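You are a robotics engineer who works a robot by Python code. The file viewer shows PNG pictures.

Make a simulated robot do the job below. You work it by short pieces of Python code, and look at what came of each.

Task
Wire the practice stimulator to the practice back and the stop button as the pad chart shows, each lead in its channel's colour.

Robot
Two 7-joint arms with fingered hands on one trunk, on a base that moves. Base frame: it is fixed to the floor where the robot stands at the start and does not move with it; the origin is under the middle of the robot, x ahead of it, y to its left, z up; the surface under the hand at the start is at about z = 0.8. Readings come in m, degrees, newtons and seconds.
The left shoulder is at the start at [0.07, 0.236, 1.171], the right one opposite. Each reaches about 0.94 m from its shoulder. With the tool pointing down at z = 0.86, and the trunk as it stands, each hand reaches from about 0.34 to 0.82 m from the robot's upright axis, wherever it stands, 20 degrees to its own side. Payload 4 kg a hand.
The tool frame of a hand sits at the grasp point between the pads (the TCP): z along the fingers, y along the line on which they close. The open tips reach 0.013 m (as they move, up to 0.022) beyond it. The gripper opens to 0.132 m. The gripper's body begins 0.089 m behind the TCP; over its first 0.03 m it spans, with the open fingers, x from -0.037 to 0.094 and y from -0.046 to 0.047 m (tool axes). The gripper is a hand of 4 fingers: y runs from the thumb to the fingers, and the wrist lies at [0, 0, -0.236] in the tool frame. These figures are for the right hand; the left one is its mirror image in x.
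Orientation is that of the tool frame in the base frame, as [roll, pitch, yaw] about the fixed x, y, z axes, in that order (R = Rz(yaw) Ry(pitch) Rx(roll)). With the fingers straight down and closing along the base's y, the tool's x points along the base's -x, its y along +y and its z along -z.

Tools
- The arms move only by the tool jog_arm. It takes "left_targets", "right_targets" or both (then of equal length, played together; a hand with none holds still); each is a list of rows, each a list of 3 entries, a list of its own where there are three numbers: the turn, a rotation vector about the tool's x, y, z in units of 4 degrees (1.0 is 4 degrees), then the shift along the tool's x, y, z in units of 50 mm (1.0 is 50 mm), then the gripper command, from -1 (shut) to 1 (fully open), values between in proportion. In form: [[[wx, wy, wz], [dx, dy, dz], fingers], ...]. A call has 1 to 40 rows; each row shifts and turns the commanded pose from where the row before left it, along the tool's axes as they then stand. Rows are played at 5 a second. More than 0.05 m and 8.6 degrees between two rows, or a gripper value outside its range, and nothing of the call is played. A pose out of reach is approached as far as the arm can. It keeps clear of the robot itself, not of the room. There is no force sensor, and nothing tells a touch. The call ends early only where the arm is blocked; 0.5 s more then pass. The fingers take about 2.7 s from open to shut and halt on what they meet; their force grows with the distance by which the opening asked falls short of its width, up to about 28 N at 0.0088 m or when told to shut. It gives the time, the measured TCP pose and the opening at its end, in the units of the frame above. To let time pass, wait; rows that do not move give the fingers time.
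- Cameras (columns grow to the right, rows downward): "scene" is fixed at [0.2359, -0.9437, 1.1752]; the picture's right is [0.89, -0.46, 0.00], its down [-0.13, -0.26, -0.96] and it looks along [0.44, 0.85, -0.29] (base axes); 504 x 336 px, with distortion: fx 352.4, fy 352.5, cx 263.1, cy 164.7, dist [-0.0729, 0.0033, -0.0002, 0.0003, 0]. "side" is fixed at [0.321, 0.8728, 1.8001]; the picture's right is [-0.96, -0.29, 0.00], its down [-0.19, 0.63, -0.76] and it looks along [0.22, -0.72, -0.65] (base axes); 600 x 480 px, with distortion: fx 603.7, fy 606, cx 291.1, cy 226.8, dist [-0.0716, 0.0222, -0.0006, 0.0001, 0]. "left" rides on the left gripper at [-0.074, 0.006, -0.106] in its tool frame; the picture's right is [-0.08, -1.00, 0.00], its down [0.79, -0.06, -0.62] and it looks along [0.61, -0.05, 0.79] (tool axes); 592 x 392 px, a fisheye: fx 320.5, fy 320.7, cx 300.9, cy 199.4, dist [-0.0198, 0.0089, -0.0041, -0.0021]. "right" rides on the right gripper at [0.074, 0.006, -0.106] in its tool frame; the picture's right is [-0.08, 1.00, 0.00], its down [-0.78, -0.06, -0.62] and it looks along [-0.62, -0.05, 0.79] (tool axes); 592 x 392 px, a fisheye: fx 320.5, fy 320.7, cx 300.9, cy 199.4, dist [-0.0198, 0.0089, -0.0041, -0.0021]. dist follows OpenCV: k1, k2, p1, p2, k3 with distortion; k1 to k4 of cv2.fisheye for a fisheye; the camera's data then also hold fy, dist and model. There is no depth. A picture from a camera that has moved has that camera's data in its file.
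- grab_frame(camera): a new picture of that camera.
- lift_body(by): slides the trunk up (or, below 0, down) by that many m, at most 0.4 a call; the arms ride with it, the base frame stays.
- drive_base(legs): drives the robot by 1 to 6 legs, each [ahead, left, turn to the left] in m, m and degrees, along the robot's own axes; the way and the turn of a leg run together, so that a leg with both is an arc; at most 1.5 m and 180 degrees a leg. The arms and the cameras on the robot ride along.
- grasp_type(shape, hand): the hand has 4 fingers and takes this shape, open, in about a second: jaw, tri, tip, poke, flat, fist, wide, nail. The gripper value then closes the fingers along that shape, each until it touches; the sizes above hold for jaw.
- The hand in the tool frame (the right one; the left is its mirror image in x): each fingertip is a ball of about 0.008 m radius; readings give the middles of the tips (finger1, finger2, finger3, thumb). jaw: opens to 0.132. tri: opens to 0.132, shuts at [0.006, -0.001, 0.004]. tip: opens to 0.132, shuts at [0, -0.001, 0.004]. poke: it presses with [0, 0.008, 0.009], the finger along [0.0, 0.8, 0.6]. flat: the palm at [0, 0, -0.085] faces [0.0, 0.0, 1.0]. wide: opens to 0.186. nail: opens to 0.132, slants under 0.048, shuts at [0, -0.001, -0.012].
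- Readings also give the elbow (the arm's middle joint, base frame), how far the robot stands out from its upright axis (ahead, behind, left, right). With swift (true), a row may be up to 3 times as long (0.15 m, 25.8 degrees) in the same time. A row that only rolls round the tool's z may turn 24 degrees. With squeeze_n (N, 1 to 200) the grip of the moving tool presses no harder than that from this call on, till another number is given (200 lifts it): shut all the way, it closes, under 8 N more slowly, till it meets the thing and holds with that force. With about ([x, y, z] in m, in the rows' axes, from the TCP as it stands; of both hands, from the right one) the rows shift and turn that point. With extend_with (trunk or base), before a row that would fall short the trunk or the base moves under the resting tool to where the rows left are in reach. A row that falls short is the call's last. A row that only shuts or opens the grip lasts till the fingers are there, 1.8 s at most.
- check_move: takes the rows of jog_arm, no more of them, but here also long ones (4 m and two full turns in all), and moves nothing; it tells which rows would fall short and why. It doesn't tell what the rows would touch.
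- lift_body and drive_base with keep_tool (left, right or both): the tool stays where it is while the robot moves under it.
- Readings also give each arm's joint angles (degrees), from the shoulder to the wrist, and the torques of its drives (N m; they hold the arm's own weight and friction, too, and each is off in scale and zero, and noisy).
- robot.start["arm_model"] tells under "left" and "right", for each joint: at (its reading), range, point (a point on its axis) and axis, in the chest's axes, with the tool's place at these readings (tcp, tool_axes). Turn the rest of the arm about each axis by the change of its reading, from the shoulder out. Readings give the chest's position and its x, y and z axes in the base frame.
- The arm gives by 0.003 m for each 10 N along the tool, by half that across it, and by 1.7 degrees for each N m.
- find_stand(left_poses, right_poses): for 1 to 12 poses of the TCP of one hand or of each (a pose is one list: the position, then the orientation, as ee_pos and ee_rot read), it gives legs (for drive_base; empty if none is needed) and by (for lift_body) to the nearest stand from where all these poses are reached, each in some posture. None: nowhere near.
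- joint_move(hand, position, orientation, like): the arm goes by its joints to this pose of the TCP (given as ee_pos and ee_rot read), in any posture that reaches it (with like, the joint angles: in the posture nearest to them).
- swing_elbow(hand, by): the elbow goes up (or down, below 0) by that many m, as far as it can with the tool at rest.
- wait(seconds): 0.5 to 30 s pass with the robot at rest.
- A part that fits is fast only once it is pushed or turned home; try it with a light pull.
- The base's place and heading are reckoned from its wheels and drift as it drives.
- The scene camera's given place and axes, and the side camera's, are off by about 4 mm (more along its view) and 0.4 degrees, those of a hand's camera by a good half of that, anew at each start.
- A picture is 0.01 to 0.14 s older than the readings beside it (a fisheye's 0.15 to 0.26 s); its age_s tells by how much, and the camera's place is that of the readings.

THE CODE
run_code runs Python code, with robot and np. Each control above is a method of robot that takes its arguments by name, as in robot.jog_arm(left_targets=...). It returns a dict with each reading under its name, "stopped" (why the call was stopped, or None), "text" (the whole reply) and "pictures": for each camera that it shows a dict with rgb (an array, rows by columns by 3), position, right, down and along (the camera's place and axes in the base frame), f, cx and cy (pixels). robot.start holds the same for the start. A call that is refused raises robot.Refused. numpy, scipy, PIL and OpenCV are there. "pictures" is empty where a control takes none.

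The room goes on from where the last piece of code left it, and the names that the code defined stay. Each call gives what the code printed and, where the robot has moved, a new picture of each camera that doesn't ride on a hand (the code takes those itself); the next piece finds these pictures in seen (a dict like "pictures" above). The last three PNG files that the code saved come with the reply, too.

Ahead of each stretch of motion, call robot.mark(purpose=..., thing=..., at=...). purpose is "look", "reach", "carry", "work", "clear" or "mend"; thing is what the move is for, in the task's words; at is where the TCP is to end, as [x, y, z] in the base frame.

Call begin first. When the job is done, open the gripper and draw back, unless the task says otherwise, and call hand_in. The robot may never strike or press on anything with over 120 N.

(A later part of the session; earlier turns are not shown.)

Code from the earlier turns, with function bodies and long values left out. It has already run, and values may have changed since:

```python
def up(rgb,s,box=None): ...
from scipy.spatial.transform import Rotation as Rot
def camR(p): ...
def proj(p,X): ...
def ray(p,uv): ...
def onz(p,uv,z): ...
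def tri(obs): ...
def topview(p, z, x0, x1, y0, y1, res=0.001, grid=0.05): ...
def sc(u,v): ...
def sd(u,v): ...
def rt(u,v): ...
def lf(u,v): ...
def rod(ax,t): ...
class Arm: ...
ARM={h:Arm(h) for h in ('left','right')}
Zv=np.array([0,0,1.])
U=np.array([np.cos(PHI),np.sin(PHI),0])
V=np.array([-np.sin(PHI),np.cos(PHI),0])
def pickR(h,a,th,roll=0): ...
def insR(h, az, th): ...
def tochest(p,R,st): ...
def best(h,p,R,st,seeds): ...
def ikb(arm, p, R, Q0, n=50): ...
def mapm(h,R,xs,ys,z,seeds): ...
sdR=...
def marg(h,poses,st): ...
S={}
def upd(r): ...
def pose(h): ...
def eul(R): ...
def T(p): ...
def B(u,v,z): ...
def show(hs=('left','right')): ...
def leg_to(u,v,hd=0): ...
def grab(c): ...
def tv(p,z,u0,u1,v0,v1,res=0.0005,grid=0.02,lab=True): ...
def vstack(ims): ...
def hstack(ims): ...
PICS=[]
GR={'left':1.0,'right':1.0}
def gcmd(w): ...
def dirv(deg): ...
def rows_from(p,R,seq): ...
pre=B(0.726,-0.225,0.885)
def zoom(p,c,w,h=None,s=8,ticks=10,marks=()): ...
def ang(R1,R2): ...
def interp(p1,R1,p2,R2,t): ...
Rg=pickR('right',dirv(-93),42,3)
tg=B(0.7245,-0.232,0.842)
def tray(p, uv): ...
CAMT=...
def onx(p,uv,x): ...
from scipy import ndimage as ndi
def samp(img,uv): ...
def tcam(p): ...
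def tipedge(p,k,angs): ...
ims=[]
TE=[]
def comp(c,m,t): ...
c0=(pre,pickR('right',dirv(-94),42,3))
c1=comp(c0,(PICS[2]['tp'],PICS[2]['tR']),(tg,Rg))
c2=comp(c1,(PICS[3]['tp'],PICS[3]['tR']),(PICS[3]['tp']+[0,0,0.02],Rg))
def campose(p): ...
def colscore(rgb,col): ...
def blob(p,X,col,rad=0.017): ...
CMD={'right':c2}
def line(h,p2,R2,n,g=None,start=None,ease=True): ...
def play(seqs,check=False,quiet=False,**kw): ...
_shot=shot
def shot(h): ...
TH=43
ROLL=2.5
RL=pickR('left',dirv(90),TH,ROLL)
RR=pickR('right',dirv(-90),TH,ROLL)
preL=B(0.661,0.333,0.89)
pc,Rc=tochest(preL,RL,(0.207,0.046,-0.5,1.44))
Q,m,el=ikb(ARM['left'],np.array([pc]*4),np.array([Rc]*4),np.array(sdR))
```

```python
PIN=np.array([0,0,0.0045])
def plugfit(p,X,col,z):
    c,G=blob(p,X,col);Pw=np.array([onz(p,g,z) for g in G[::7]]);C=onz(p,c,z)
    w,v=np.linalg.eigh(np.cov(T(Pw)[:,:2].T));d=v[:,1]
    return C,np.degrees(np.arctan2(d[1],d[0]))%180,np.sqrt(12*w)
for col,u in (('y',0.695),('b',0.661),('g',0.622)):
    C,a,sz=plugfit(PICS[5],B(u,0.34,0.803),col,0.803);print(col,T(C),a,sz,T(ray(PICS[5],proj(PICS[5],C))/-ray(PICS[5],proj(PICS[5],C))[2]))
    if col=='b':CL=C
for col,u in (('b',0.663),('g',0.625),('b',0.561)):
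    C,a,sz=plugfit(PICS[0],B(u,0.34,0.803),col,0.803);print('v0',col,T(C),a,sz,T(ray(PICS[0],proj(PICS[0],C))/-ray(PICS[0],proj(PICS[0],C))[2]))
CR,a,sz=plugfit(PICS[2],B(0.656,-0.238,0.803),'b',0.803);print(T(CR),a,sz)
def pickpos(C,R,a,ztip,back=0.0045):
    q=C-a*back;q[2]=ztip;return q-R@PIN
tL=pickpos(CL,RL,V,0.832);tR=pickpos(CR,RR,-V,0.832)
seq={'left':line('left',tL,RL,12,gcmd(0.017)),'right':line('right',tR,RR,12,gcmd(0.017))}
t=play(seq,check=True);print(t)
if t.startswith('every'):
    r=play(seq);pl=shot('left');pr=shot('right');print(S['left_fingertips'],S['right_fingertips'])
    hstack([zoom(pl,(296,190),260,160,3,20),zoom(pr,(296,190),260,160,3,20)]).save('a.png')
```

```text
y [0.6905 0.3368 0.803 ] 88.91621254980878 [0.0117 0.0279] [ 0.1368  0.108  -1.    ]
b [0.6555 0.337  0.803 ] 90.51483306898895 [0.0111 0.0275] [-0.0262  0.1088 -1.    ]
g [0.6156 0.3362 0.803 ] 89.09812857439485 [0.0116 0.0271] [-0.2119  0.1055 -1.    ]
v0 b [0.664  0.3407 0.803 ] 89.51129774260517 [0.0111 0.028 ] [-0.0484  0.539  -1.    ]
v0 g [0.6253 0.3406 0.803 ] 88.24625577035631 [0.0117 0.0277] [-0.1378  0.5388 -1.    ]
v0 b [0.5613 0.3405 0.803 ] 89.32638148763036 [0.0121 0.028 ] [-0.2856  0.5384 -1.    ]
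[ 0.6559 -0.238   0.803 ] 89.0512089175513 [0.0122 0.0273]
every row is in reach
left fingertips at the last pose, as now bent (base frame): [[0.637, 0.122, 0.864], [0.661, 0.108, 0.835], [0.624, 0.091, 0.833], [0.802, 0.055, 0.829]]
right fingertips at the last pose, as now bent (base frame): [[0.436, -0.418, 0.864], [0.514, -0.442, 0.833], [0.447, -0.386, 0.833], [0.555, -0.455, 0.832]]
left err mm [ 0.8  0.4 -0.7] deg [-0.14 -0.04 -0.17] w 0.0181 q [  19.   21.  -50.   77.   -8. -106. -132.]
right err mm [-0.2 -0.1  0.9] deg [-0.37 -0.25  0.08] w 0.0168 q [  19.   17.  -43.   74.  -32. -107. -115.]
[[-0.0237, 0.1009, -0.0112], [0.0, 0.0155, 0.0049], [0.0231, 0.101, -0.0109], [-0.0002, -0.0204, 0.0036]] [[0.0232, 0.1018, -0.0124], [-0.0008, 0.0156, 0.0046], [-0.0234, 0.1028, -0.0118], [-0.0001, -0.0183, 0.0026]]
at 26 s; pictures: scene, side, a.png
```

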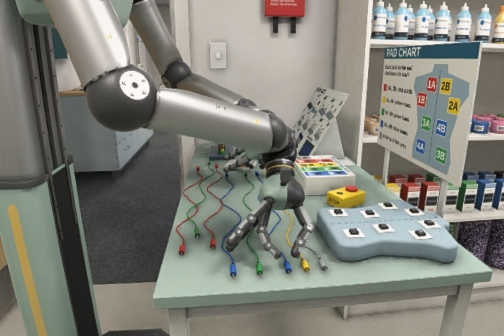

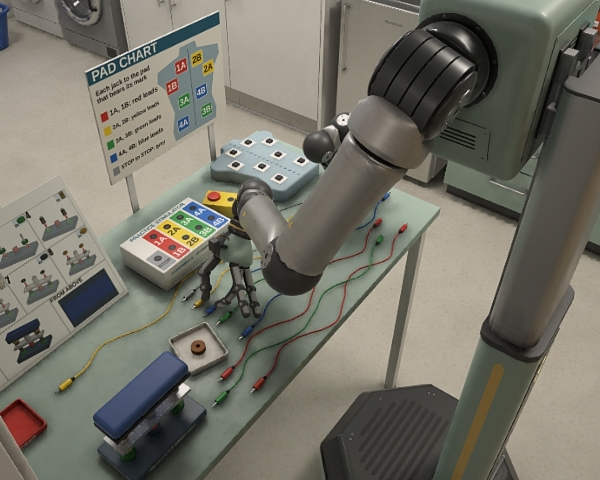

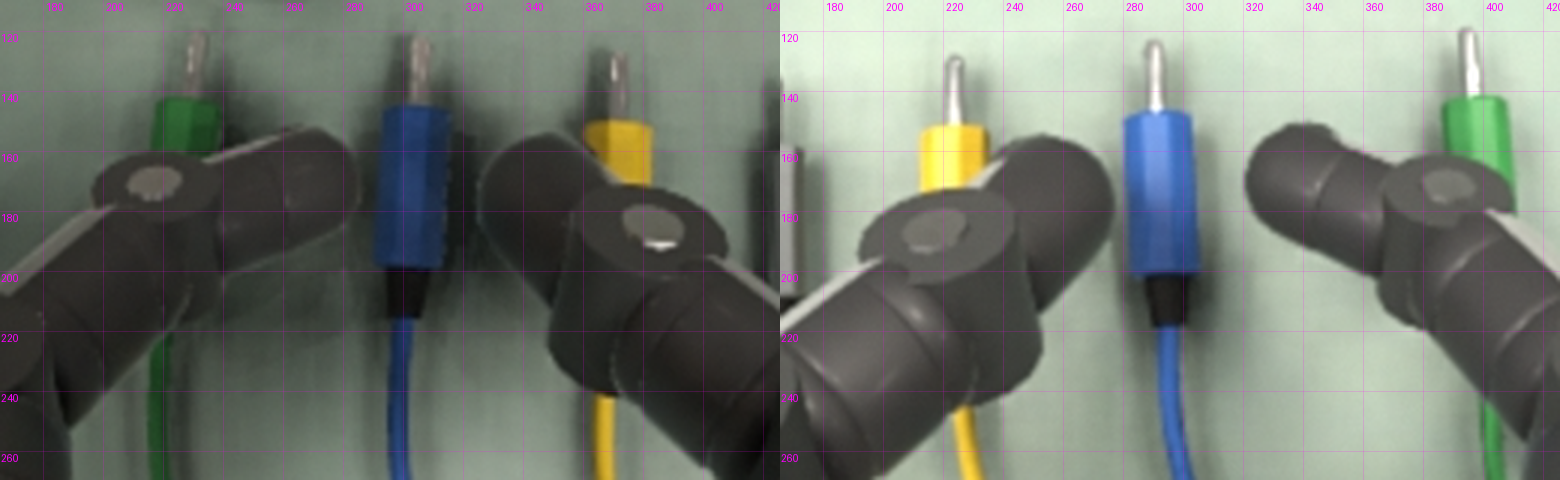

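```python
def ucent(p,col,u,v,z=0.803,half=0.012):
    us=np.arange(u-half,u+half,0.0001);out=[]
    for dv in (-0.001,0,0.001):
        X=us[:,None]*U+(v+dv)*V+Zv*z;s=colscore(samp(p['rgb'].astype(float),proj(p,X)),col)
        lo=np.percentile(s,15);hi=np.percentile(s,85);m=s>(lo+hi)/2;lab,n=ndi.label(m);k=np.bincount(lab)[1:].argmax()+1;out.append(us[lab==k].mean())
    u=np.mean(out);d=T(B(u,v,z)-p['position']);return u,d[0]/-d[2]
res={}
for name,ids,v,items in (('L',(0,5,6),0.347,(('y',0.6905),('b',0.6555),('g',0.6156))),('R',(0,1,2,3,4,7),-0.248,(('y',0.691),('b',0.656),('g',0.601)))):
    for i in ids:
        o=[]
        for col,u in items:
            try: o.append(ucent(PICS[i],col,u+(0.007 if i==0 else 0),v+(0.003 if i==0 else 0)))
            except Exception as e: o.append((np.nan,np.nan))
        o=np.array(o);print(name,i,o[:,0],'y-g',round(o[0,0]-o[2,0],4),'slope',round(o[0,1]-o[2,1],3),'y-b',round(o[0,0]-o[1,0],4),round(o[0,1]-o[1,1],3),'camz',PICS[i]['position'][2])
for i,v in ((6,0.337),(7,-0.238)):
    C,a,sz=plugfit(PICS[i],B(0.656,v,0.803),'b',0.803);print(T(C),a,sz)
```

```text
L 0 [0.6967 0.6641 0.6255] y-g 0.0713 slope 0.165 y-b 0.0327 0.075 camz 1.2359
L 5 [0.6906 0.6554 0.6159] y-g 0.0748 slope 0.348 y-b 0.0352 0.164 camz 1.0177
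L 6 [0.6935 0.6579 0.6185] y-g 0.075 slope 0.472 y-b 0.0356 0.224 camz 0.9618
R 0 [0.6962 0.6623 0.6089] y-g 0.0873 slope 0.202 y-b 0.0338 0.078 camz 1.2359
R 1 [0.692  0.6578 0.6024] y-g 0.0896 slope 0.215 y-b 0.0342 0.082 camz 1.2193
R 2 [0.6909 0.6557 0.6005] y-g 0.0904 slope 0.433 y-b 0.0351 0.168 camz 1.0119
R 3 [0.6869 0.6558 0.6003] y-g 0.0866 slope 0.51 y-b 0.0311 0.183 camz 0.9728
R 4 [0.682  0.6561 0.6004] y-g 0.0816 slope 0.434 y-b 0.0259 0.138 camz 0.9909
R 7 [0.6954 0.6598 0.6039] y-g 0.0915 slope 0.571 y-b 0.0355 0.222 camz 0.9632
[0.6578 0.338  0.803 ] 90.30462902698363 [0.0111 0.0275]
[ 0.6599 -0.2384  0.803 ] 89.33356351980291 [0.0115 0.0278]
at 26 s; pictures: none, as the robot has not moved
```

```python
def est(p):   # picture with its pose taken from the commanded tool pose
    q=dict(p);pc,Rc=p['cmd'];M=camR(CAMT[p['h']])@Rc.T
    q.update(position=pc+Rc@CAMT[p['h']]['position'],right=M[0],down=M[1],along=M[2]);return q
for i in (6,7): print(proj(tcam(PICS[i]),PIN),proj(tcam(PICS[i]),PICS[i]['tips'][[1,3]]))
ZA=0.808
CL,a,_=plugfit(est(PICS[6]),B(0.657,0.337,ZA),'b',ZA);CR,a2,_=plugfit(est(PICS[7]),B(0.659,-0.238,ZA),'b',ZA);print(T(CL),a,T(CR),a2)
def tq(): return {h:np.array(S[h+'_joint torques']) for h in('left','right')}
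def force(h,dt):
    q=np.radians(S[h+'_joint angles']);P_,R_,ps,axs=ARM[h].fk(q);Jv=np.cross(axs,P_-ps)
    F=np.linalg.lstsq(Jv,-dt,rcond=None)[0];return T(np.array(S['chest axes']).T@F).round(1)
t0=tq()
seq={'left':line('left',pickpos(CL,RL,V,0.82),RL,4),'right':line('right',pickpos(CR,RR,-V,0.82),RR,4)}
r=play(seq);pl=shot('left');pr=shot('right');t1=tq()
for h in t1: print(h,t0[h],t1[h],force(h,t1[h]-t0[h]),S[h+'_fingertips'])
for p,C in ((pl,CL),(pr,CR)):
    C2,a,sz=plugfit(est(p),C,'b',ZA);print(T(C2),a,sz)
hstack([zoom(pl,(296,190),200,140,4,20),zoom(pr,(296,190),200,140,4,20)]).save('a.png')
```

```text
[301.4639 175.9475] [[264.2998 173.1233]
 [350.0678 180.0791]]
[300.3361 175.9475] [[337.8288 175.1043]
 [256.4753 181.6851]]
[0.6561 0.3381 0.808 ] 89.80130755998756 [ 0.6597 -0.2382  0.808 ] 89.84645179722384
left err mm [ 0.1 -0.1 -0.8] deg [-0.14 -0.04 -0.17] w 0.0179 q [  19.   21.  -51.   75.   -8. -104. -131.]
right err mm [0.2 0.1 1.2] deg [-0.37 -0.25  0.08] w 0.0168 q [  20.   16.  -45.   70.  -32. -104. -114.]
left [13.62  2.12  4.91  5.94  0.17 -0.34 -0.09] [13.37  2.08  4.76  5.81  0.16 -0.4  -0.1 ] [0.4 0.  0.2] [[-0.0237, 0.1009, -0.0112], [0.0, 0.0155, 0.0049], [0.0231, 0.101, -0.0109], [-0.0002, -0.0192, 0.0029]]
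right [14.33 -1.2   3.5   7.02  0.48 -0.63 -0.21] [14.07 -0.38  3.12  7.67  0.41 -0.64 -0.16] [ 0.9  0.4 -1.2] [[0.0232, 0.1018, -0.0124], [-0.0008, 0.0156, 0.0046], [-0.0234, 0.1028, -0.0118], [-0.0001, -0.0183, 0.0026]]
[0.6568 0.3385 0.808 ] 90.12808412452465 [0.011  0.0269]
[ 0.6589 -0.2384  0.808 ] 89.90383321814218 [0.0113 0.027 ]
at 28 s; pictures: scene, side, a.png
```

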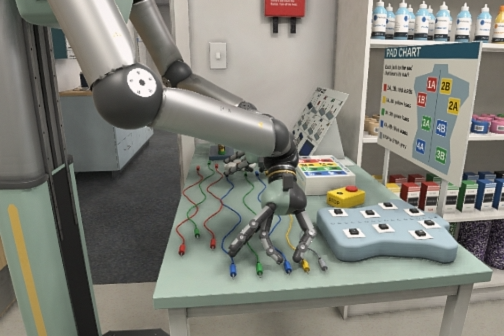

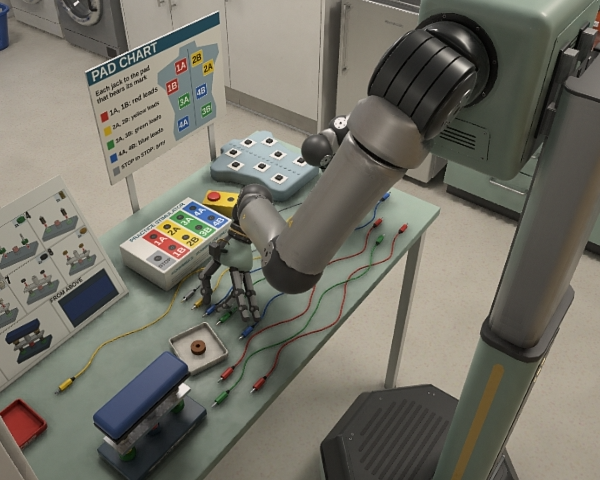

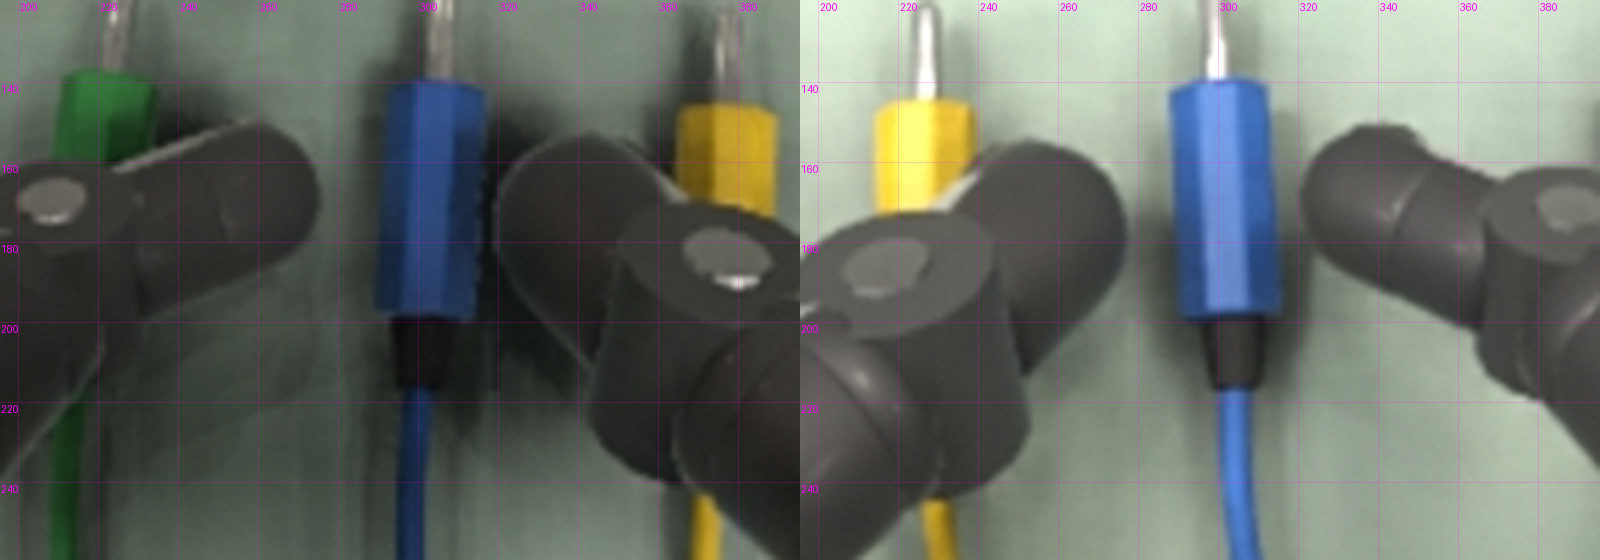

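```python
CL=CL+U*0.002;CR=CR-U*0.0007
done={'left':False,'right':False};zt={'left':0.82,'right':0.82};tb=t1
for k in range(6):
    seq={}
    for h,C,R,a in(('left',CL,RL,V),('right',CR,RR,-V)):
        if not done[h]:
            zt[h]-=0.004 if k==0 else 0.002;seq[h]=line(h,pickpos(C,R,a,zt[h]),R,2 if k==0 else 1)
    if not seq:break
    r=play(seq,quiet=True);t2=tq()
    for h in seq:
        F=force(h,t2[h]-tb[h]);p=shot(h);c,G=blob(p,onz(p,(301,168),ZA),'b')
        print(h,round(zt[h],4),'dz',round((pose(h)[0][2]-CMD[h][0][2])*1000,1),F,'area^.5',round(np.sqrt(len(G)/16),2),c.round(1),np.array(S[h+'_fingertips'])[[1,3]].ravel())
        if F[2]>2.5: done[h]=True
pl=shot('left');pr=shot('right')
hstack([zoom(pl,(296,170),200,140,4,20),zoom(pr,(296,170),200,140,4,20)]).save('a.png')
```

```text
left 0.816 dz 0.4 [-1.7  0.7  1.3] area^.5 38.97 [300.3 170. ] [ 0.      0.0155  0.0049 -0.0002 -0.0192  0.0029]
right 0.816 dz 1.0 [-0.4 -0.   0.2] area^.5 39.85 [299.2 169.1] [-0.0008  0.0156  0.0046 -0.0001 -0.0183  0.0026]
left 0.814 dz 0.5 [-0.6  0.1  0.7] area^.5 39.91 [298.9 168.1] [ 0.      0.0155  0.0049 -0.0002 -0.0192  0.0029]
right 0.814 dz 0.6 [-0.5 -1.1 -0.2] area^.5 40.49 [298.4 168.3] [-0.0008  0.0156  0.0046 -0.0001 -0.0183  0.0026]
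left 0.812 dz 0.7 [-1.4  1.   0.8] area^.5 40.47 [299.7 166. ] [ 0.      0.0155  0.0049 -0.0002 -0.0192  0.0029]
right 0.812 dz 1.5 [-2.1 -0.4  1.3] area^.5 41.14 [298.  166.8] [-0.0008  0.0156  0.0046 -0.0001 -0.0183  0.0026]
left 0.81 dz 2.2 [-1.6  1.1  6.5] area^.5 40.49 [299.  165.8] [ 0.      0.0155  0.0049  0.0002 -0.0174  0.0034]
right 0.81 dz 1.6 [-1.2  0.6  6.2] area^.5 41.35 [299.1 166.7] [-0.0008  0.0156  0.0046 -0.0001 -0.0183  0.0026]
at 31 s; pictures: scene, side, a.png
```

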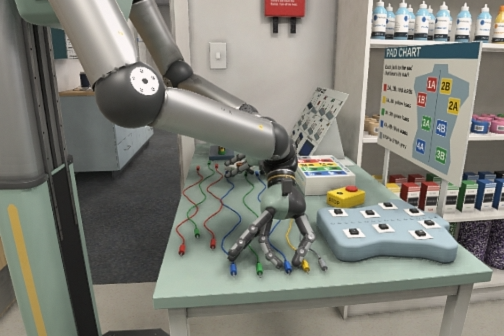

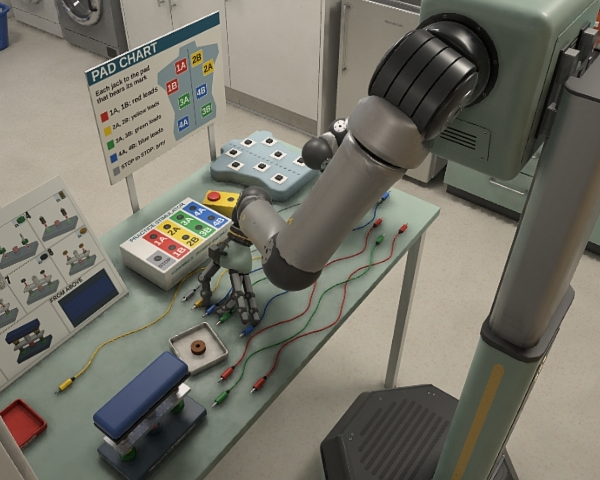

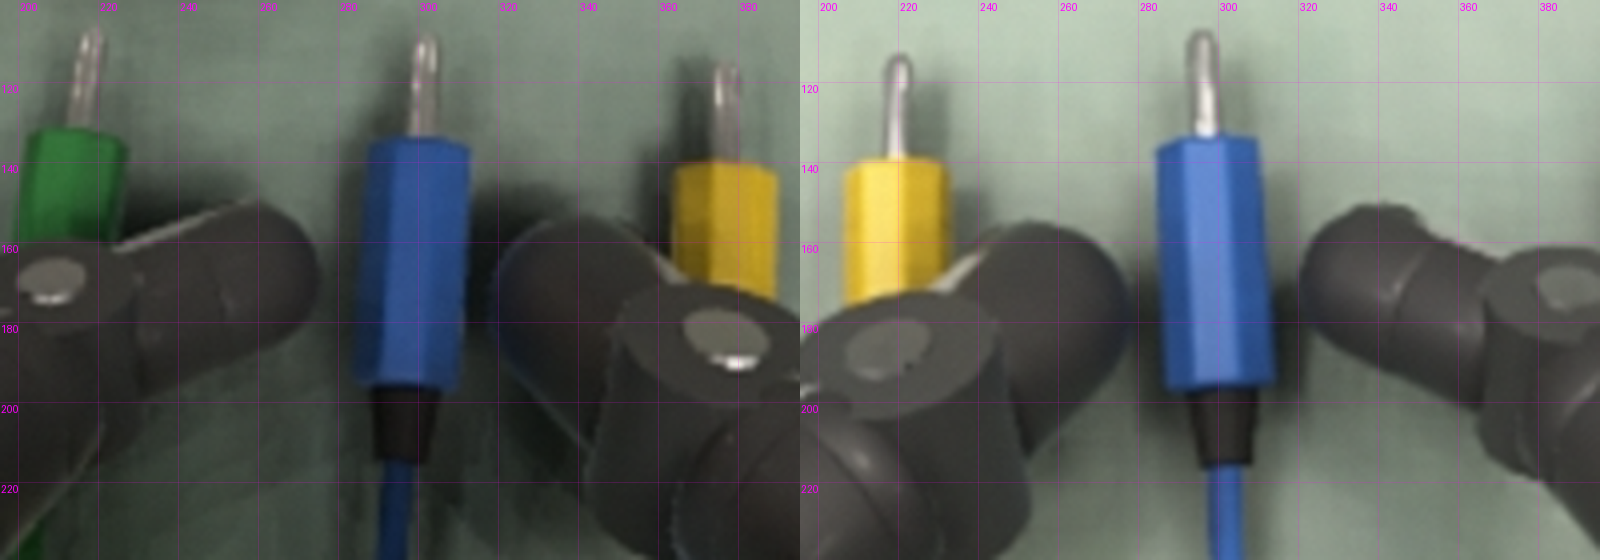

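```python
ZT=0.8112;ZA=0.807
seq={'left':line('left',pickpos(CL,RL,V,ZT),RL,1),'right':line('right',pickpos(CR,RR,-V,ZT),RR,1)}
for h in seq: seq[h]+= [seq[h][-1][:2]+(-1,)]*2
r=play(seq,squeeze_n=15);t2=tq()
pl=shot('left');pr=shot('right')
for h in t2: print(force(h,t2[h]-tb[h]),S[h+'_fingertips'])
hstack([zoom(pl,(296,170),200,140,4,20),zoom(pr,(296,170),200,140,4,20)]).save('a.png')
```

```text
left err mm [ 0.9 -0.6  1.5] deg [-0.37 -0.04 -0.1 ] w 0.0031 q [  20.   20.  -52.   72.   -9. -103. -131.]
right err mm [-0.7 -1.2  2.5] deg [-0.44 -0.15 -0.06] w 0.0 q [  21.   16.  -46.   68.  -32. -103. -114.]
[-1.4  0.7  8.3] [[-0.0231, 0.0919, -0.0039], [-0.0002, 0.0074, 0.004], [0.0232, 0.094, -0.0047], [-0.0003, -0.0114, 0.0041]]
[-0.9 -0.9  6.8] [[0.0232, 0.093, -0.004], [0.0005, 0.0085, 0.0066], [-0.0223, 0.0948, -0.0061], [-0.0001, -0.0125, 0.004]]
at 34 s; pictures: scene, side, a.png
```

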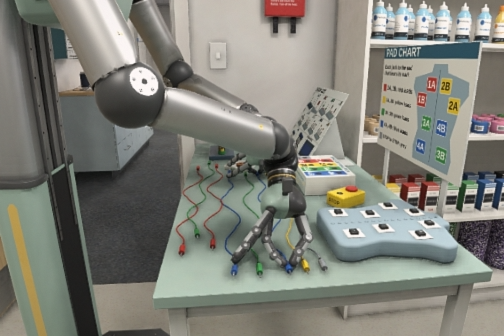

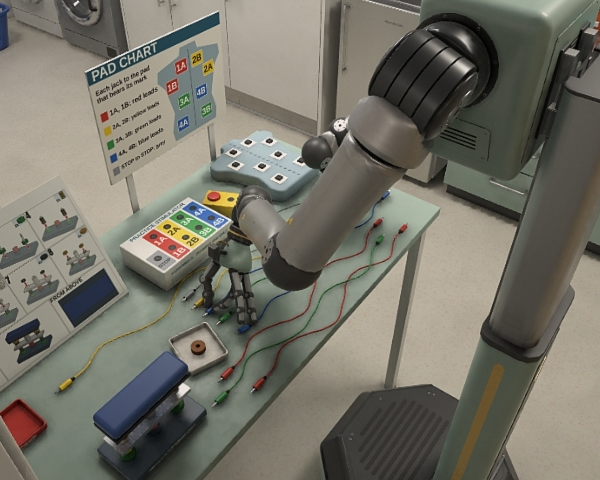

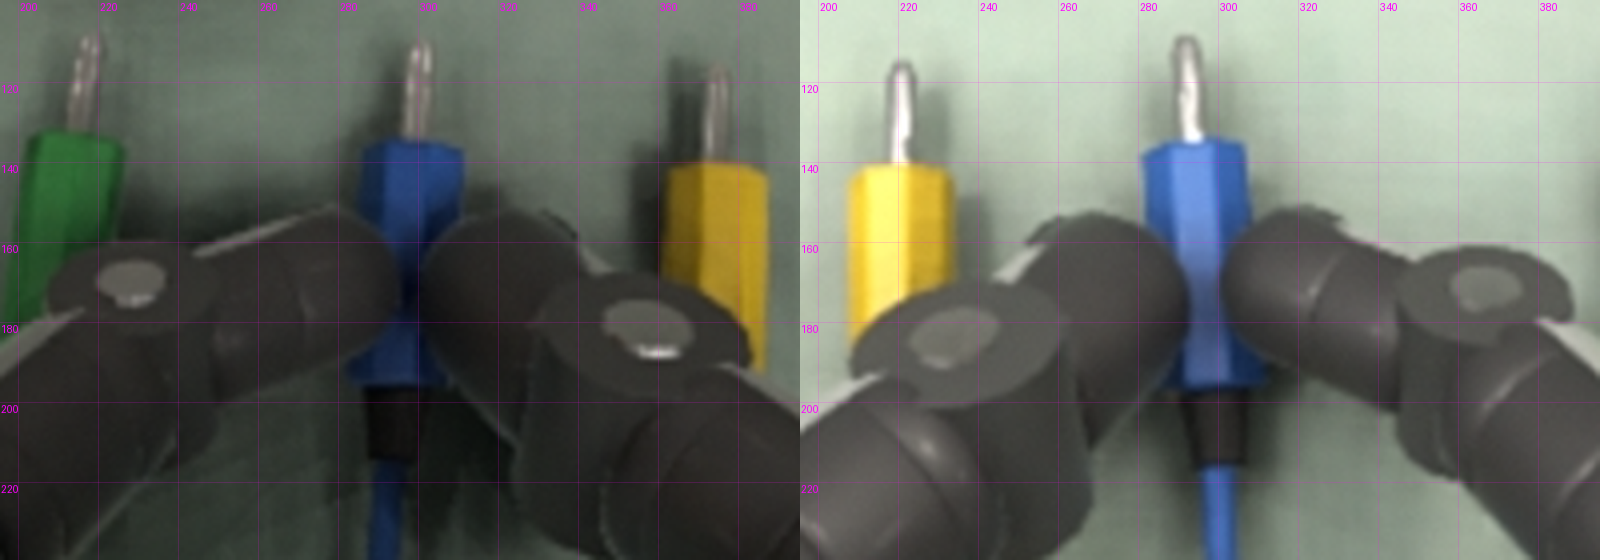

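```python
robot.mark(purpose='mend',thing='blue lead',at=CL.round(3).tolist())
TH=40;ROLL=1.5
RL=pickR('left',dirv(90),TH,ROLL);RR=pickR('right',dirv(-90),TH,ROLL)
seq={}
for h,C,R,a in(('left',CL,RL,V),('right',CR,RR,-V)):
    s=line(h,pickpos(C,R,a,0.8135),R,3,gcmd(0.017));s+=[s[-1]]*3;seq[h]=s
r=play(seq);t2=tq()
for h in t2: print(force(h,t2[h]-tb[h]),S[h+'_fingertips'])
for z in (0.811,0.8092):
    r=play({h:line(h,pickpos(C,R,a,z),R,1) for h,C,R,a in(('left',CL,RL,V),('right',CR,RR,-V))});t2=tq()
    for h in t2:
        p=shot(h);c,G=blob(p,onz(p,(301,168),ZA),'b');print(z,force(h,t2[h]-tb[h]),round(np.sqrt(len(G)/16),2),S[h+'_fingertips'])
pl=shot('left');pr=shot('right')
vstack([hstack([zoom(pl,(296,170),200,140,4,20),zoom(pr,(296,170),200,140,4,20)]),hstack([up(pl['rgb'],1.35),up(pr['rgb'],1.35)])]).save('a.png')
```

```text
left err mm [ 1.2 -1.9 -1.2] deg [-0.28 -0.21 -0.05] w 0.0176 q [  18.   21.  -49.   75.   -9. -101. -132.]
right err mm [-0.9 -0.7  0.4] deg [0.02 0.11 0.05] w 0.0173 q [  19.   18.  -44.   72.  -32. -102. -114.]
[-1.5 -0.1  0.7] [[-0.023, 0.1033, -0.0118], [-0.0003, 0.0166, 0.005], [0.0235, 0.0994, -0.01], [0.0, -0.0178, 0.0036]]
[-0.1  1.   1. ] [[0.0238, 0.0974, -0.0088], [0.0005, 0.0168, 0.0052], [-0.0231, 0.1016, -0.0118], [-0.0001, -0.018, 0.0038]]
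left err mm [-0.4 -0.8  1.8] deg [-0.02 -0.32  0.02] w 0.0176 q [  18.   21.  -49.   75.   -9. -101. -131.]
right err mm [-1.   0.4  0.9] deg [0.16 0.11 0.12] w 0.0173 q [  19.   18.  -44.   72.  -32. -101. -113.]
0.811 [0.8 0.5 2.9] 40.65 [[-0.023, 0.1033, -0.0118], [-0.0003, 0.0166, 0.005], [0.0231, 0.1022, -0.0124], [0.0, -0.0178, 0.0036]]
0.811 [-1.2 -0.7  3.3] 41.48 [[0.0238, 0.0974, -0.0088], [0.0005, 0.0168, 0.0052], [-0.0231, 0.1016, -0.0118], [0.0, -0.0195, 0.0029]]
left err mm [ 0.  -0.7  3.2] deg [ 0.13 -0.21 -0.28] w 0.018 q [  18.   21.  -50.   75.   -9. -101. -131.]
right err mm [-0.6  0.4  2.4] deg [ 0.29 -0.09  0.2 ] w 0.0172 q [  19.   18.  -45.   71.  -32. -101. -113.]
0.8092 [-0.   1.   8.5] 41.01 [[-0.023, 0.1033, -0.0118], [-0.0003, 0.0166, 0.005], [0.0239, 0.1034, -0.0113], [0.0001, -0.0179, 0.0034]]
0.8092 [-0.3  0.5  9.2] 41.53 [[0.0238, 0.0974, -0.0088], [0.0005, 0.0168, 0.0052], [-0.0231, 0.1016, -0.0118], [-0.0004, -0.0182, 0.0027]]
at 38 s; pictures: scene, side, a.png
```

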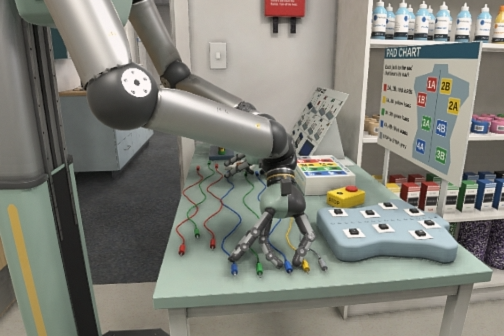

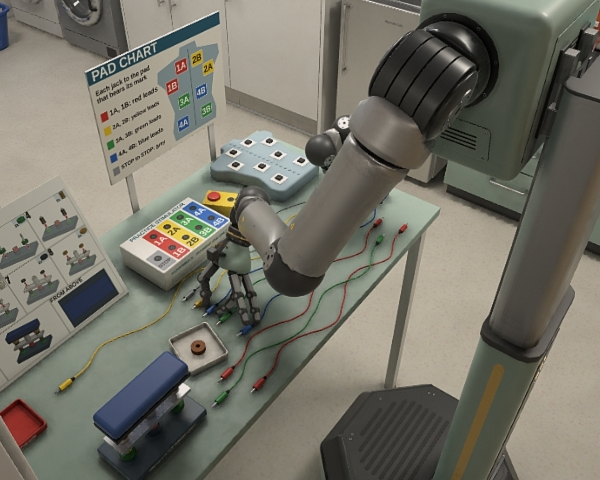

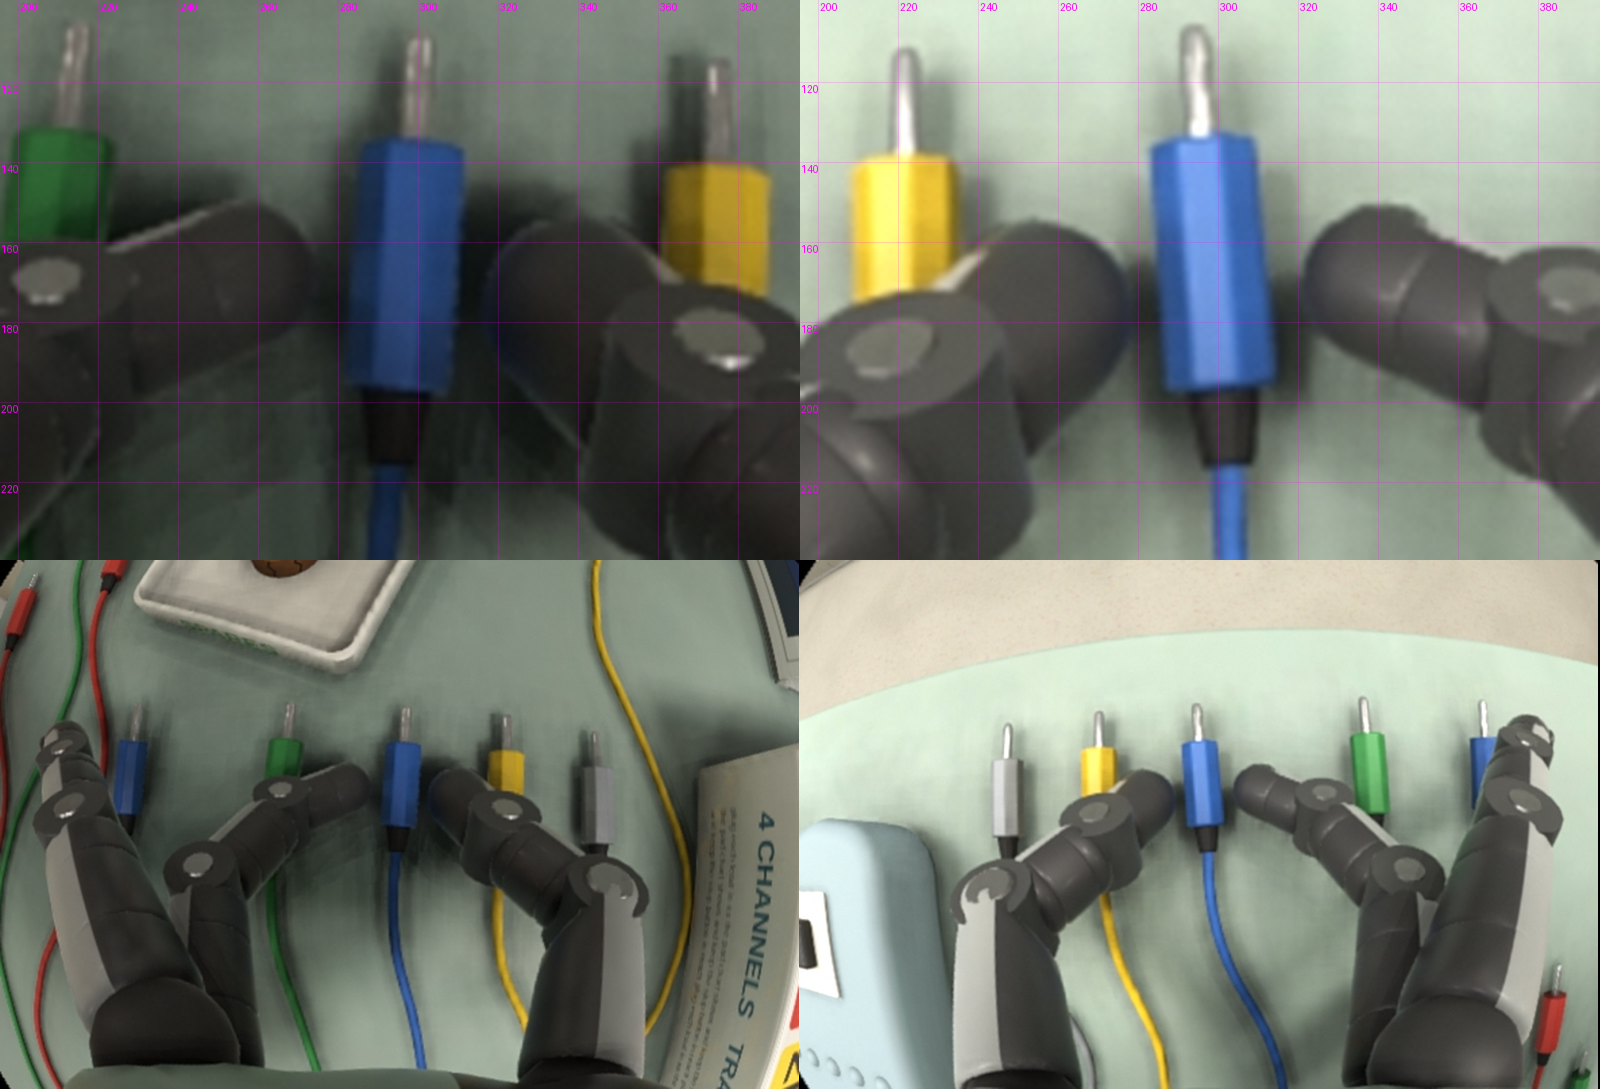

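```python
def hold(h,n,g=None): return [CMD[h]+(GR[h] if g is None else g,)]*n
r=play({h:hold(h,3,-1) for h in('left','right')},squeeze_n=6);t2=tq()
pl=shot('left');pr=shot('right')
for h in t2: print(force(h,t2[h]-tb[h]),S[h+'_fingertips'])
hstack([zoom(pl,(296,170),200,140,4,20),zoom(pr,(296,170),200,140,4,20)]).save('a.png')
```

```text
left err mm [ 0.3 -0.9  3.1] deg [-0.41 -0.21 -0.21] w 0.0027 q [  18.   21.  -49.   75.   -9. -101. -132.]
right err mm [0.8 1.2 2. ] deg [-0.14  0.01  0.12] w 0.0034 q [  20.   17.  -44.   71.  -32. -101. -114.]
[1.5 0.1 9.5] [[-0.0222, 0.0838, 0.0019], [0.0003, 0.0086, 0.0046], [0.0222, 0.0971, -0.0069], [-0.0004, -0.0127, 0.0045]]
[ 1.5 -0.3  8.1] [[0.0231, 0.0912, -0.003], [0.0002, 0.008, 0.0056], [-0.0234, 0.0964, -0.0064], [-0.0001, -0.0139, 0.0048]]
at 41 s; pictures: scene, side, a.png
```

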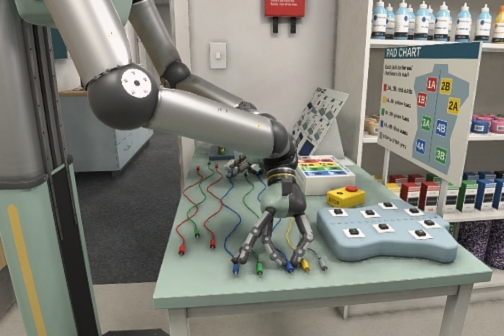

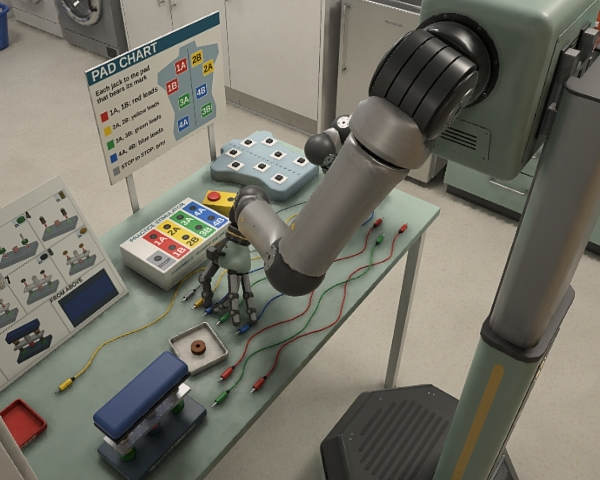

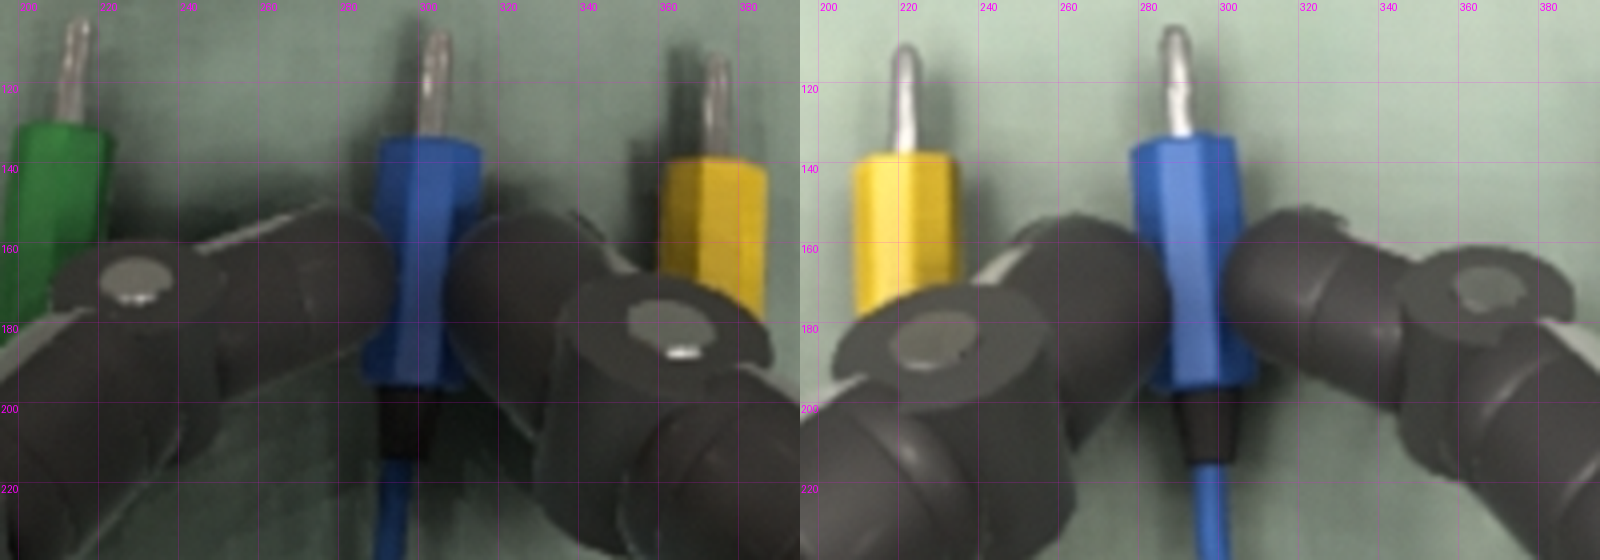

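```python
def wrench(h,dt):
    q=np.radians(S[h+'_joint angles']);P_,R_,ps,axs=ARM[h].fk(q);J=np.c_[np.cross(axs,P_-ps),axs]
    w=np.array([1,1,1,1,3,3,3.]);x=np.linalg.lstsq(J*w[:,None],-dt*w,rcond=None)[0];C=np.array(S['chest axes']).T
    return T(C@x[:3]).round(1),T(C@x[3:]).round(2)
for h in t2:
    F,M=wrench(h,t2[h]-tb[h]);print(h,tb[h],t2[h],F,M,'contact du,dv',-M[1]/F[2],M[0]/F[2])
    p,R=pose(h);print([T(p+R@np.array(t)) for t in S[h+'_fingertips']])
hstack([zoom(seen['scene'],(262,245),120,90,8,20),zoom(seen['side'],(228,292),80,70,10,20)]).save('a.png')
hstack([up(pl['rgb'],1.35),up(pr['rgb'],1.35)]).save('b.png')
```

```text
left [13.37  2.08  4.76  5.81  0.16 -0.4  -0.1 ] [ 8.9   1.34  3.45  3.46  0.    0.32 -0.13] [ 0.   0.9 10.3] [-0.3  -0.48 -0.35] contact du,dv 0.04660194174757281 -0.029126213592233007
[array([0.575 , 0.3474, 0.831 ]), array([0.6498, 0.3325, 0.8122]), array([0.5613, 0.3077, 0.8095]), array([0.6711, 0.3331, 0.8122])]
right [14.07 -0.38  3.12  7.67  0.41 -0.64 -0.16] [ 9.93 -1.17  2.54  5.5   0.31  0.25 -0.17] [ 1.  -0.7  7.4] [-0.15 -0.64  0.45] contact du,dv 0.08648648648648648 -0.020270270270270268
[array([ 0.5692, -0.2451,  0.8342]), array([ 0.6518, -0.2334,  0.8107]), array([ 0.5633, -0.2073,  0.807 ]), array([ 0.6737, -0.2327,  0.8105])]
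at 41 s; pictures: a.png, b.png
```

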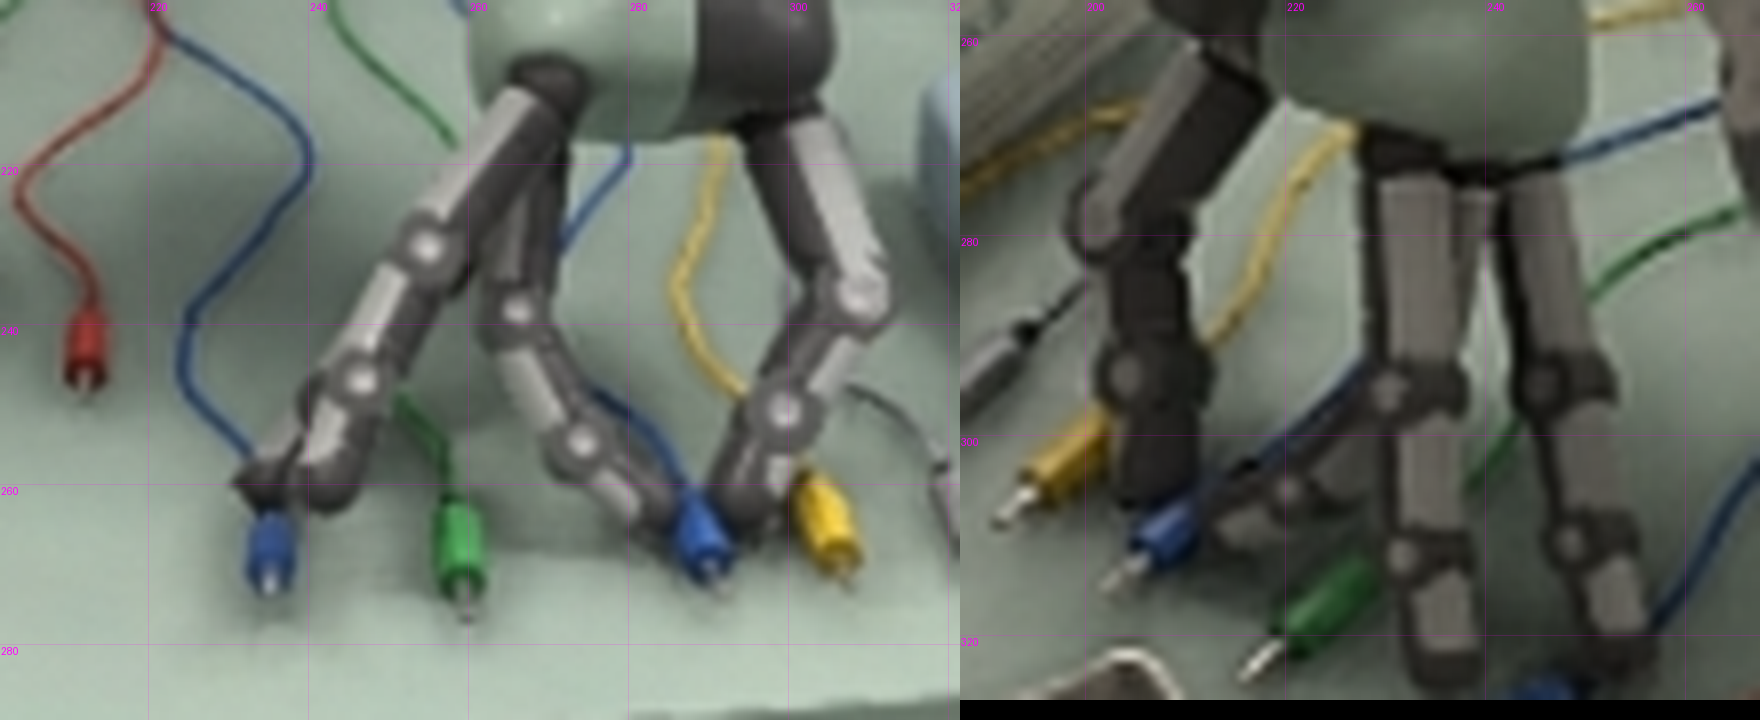

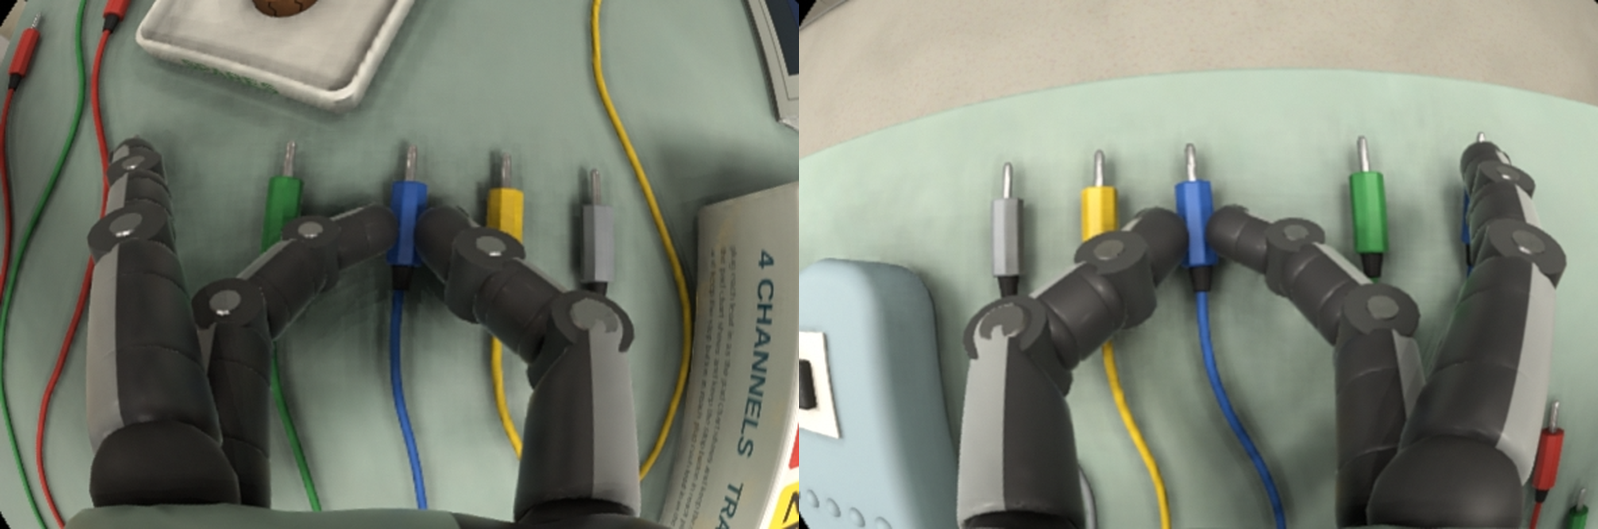

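```python
iL0,iR0=pl['i'],pr['i']
r=play({h:line(h,CMD[h][0]+[0,0,0.012],CMD[h][1],4) for h in('left','right')});t3=tq()
pl=shot('left');pr=shot('right')
for h in t2: print(t3[h],S[h+'_fingertips'])
hstack([zoom(pl,(296,170),200,140,4,20),zoom(pr,(296,170),200,140,4,20)]).save('a.png')
for name,ids,v,items in (('L',(5,6,8,iL0),0.3485,(('y',0.6905),('g',0.617))),('R',(1,2,7,9,iR0),-0.2495,(('y',0.694),('g',0.603)))):
    A=[]
    for i in ids:
        o=np.array([ucent(PICS[i],col,u,v,z=0.807) for col,u in items]);A.append((o[0,0]-o[1,0],o[0,1]-o[1,1]));print(name,i,o[:,0],np.round(A[-1],4),PICS[i]['position'][2])
    A=np.array(A);print(np.polyfit(A[:,1],A[:,0],1))
```

```text
left err mm [ 0.3 -1.8  0.2] deg [-0.22 -0.12  0.03] w 0.0 q [  18.   21.  -48.   77.   -9. -102. -132.]
right err mm [-0.6  0.5 -0.5] deg [0.02 0.22 0.05] w 0.0 q [  18.   18.  -43.   74.  -32. -103. -114.]
[13.76  2.06  4.32  5.65  0.22 -0.23 -0.02] [[-0.0225, 0.0907, -0.0024], [-0.0001, 0.0052, 0.0039], [0.0228, 0.0899, -0.002], [-0.0004, -0.0089, 0.0026]]
[14.18 -0.09  2.96  7.27  0.61 -0.59 -0.13] [[0.0234, 0.0862, -0.0004], [-0.0002, 0.0051, 0.0042], [-0.0229, 0.0892, -0.0022], [-0.0001, -0.009, 0.0028]]
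L 5 [0.6901 0.6166] [0.0735 0.3488] 1.0177
L 6 [0.692  0.6195] [0.0725 0.4686] 0.9618
L 8 [0.6916 0.6177] [0.0739 0.5141] 0.9508
L 28 [0.6904 0.618 ] [0.0725 0.5351] 0.9424
[-0.0026  0.0743]
R 1 [0.6914 0.6006] [0.0908 0.2201] 1.2193
R 2 [0.6915 0.6027] [0.0888 0.4334] 1.0119
R 7 [0.6945 0.6051] [0.0894 0.5722] 0.9632
R 9 [0.6953 0.606 ] [0.0893 0.6191] 0.9513
R 29 [0.6945 0.605 ] [0.0895 0.6574] 0.9432
[-0.0026  0.0909]
at 44 s; pictures: scene, side, a.png
```

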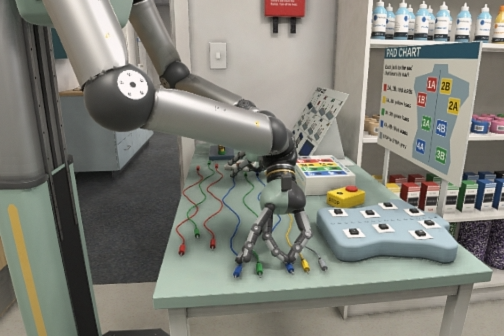

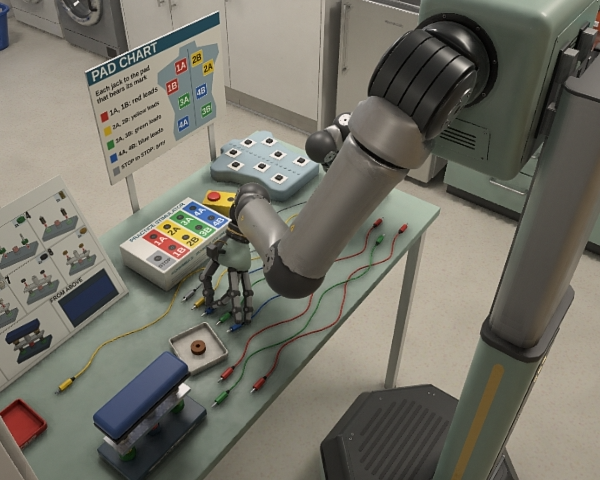

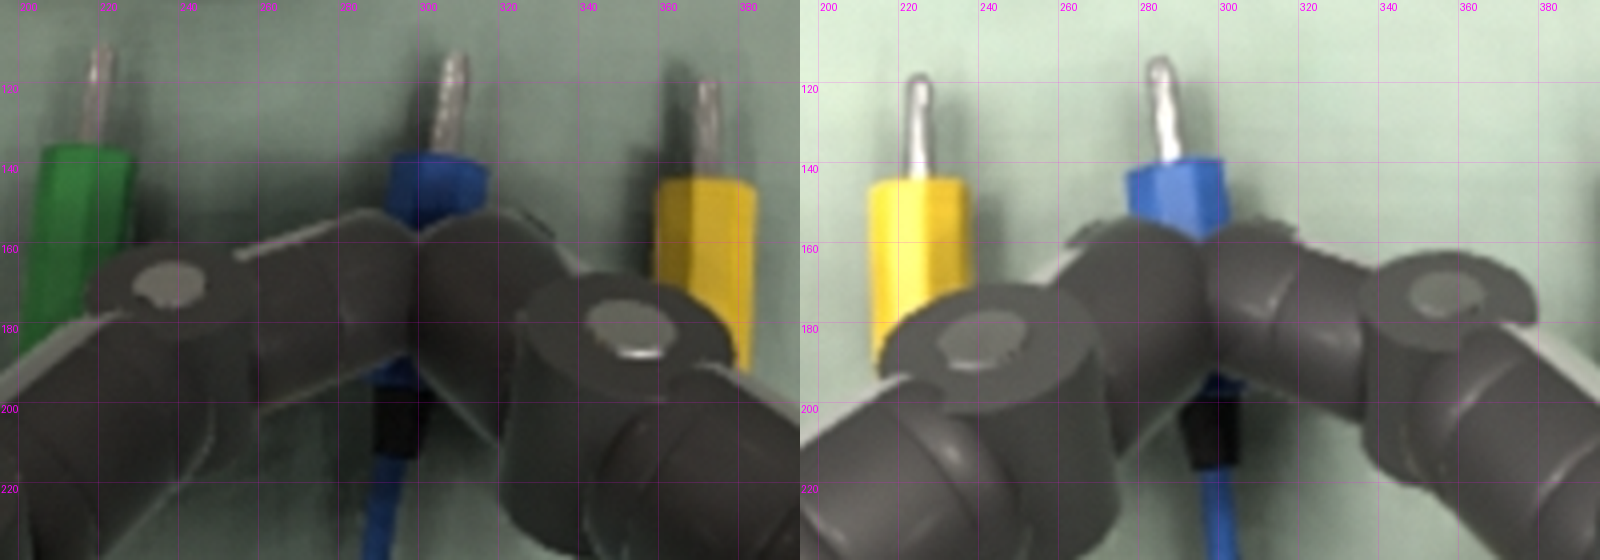

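```python
r=play({h:line(h,CMD[h][0]+[0,0,0.025],CMD[h][1],3,gcmd(0.03)) for h in('left','right')})
r=upd(robot.grasp_type(shape='nail',hand='right'));print(S['right_fingertips'],S['right_grip_width']);GR['right']=1
r=play({'right':hold('right',14,gcmd(0.021))});print(S['right_fingertips'])
pr=shot('right')
up(pr['rgb'],2.5).save('a.png')
zoom(seen['scene'] if False else grab('scene'),(272,230),120,100,10,20).save('b.png')
```

```text
left err mm [ 0.4 -0.9  0.8] deg [-0.22 -0.12  0.03] w 0.0291 q [  16.   22.  -46.   83.  -10. -106. -133.]
right err mm [-1.2 -0.2 -0.6] deg [0.02 0.02 0.05] w 0.0291 q [  16.   18.  -39.   79.  -34. -107. -116.]
[[0.0231, 0.1026, -0.0126], [-0.0001, 0.0733, 0.0061], [-0.0232, 0.1033, -0.0132], [0.0004, -0.0705, 0.0059]] 0.1227
right err mm [-1.3 -0.3 -0.7] deg [0.22 0.12 0.05] w 0.0211 q [  17.   18.  -39.   79.  -34. -107. -116.]
[[0.0229, 0.102, -0.0107], [-0.0003, 0.0185, -0.0101], [-0.0238, 0.0994, -0.0086], [-0.0002, -0.0195, -0.0129]]
at 51 s; pictures: scene, side, a.png, b.png
```

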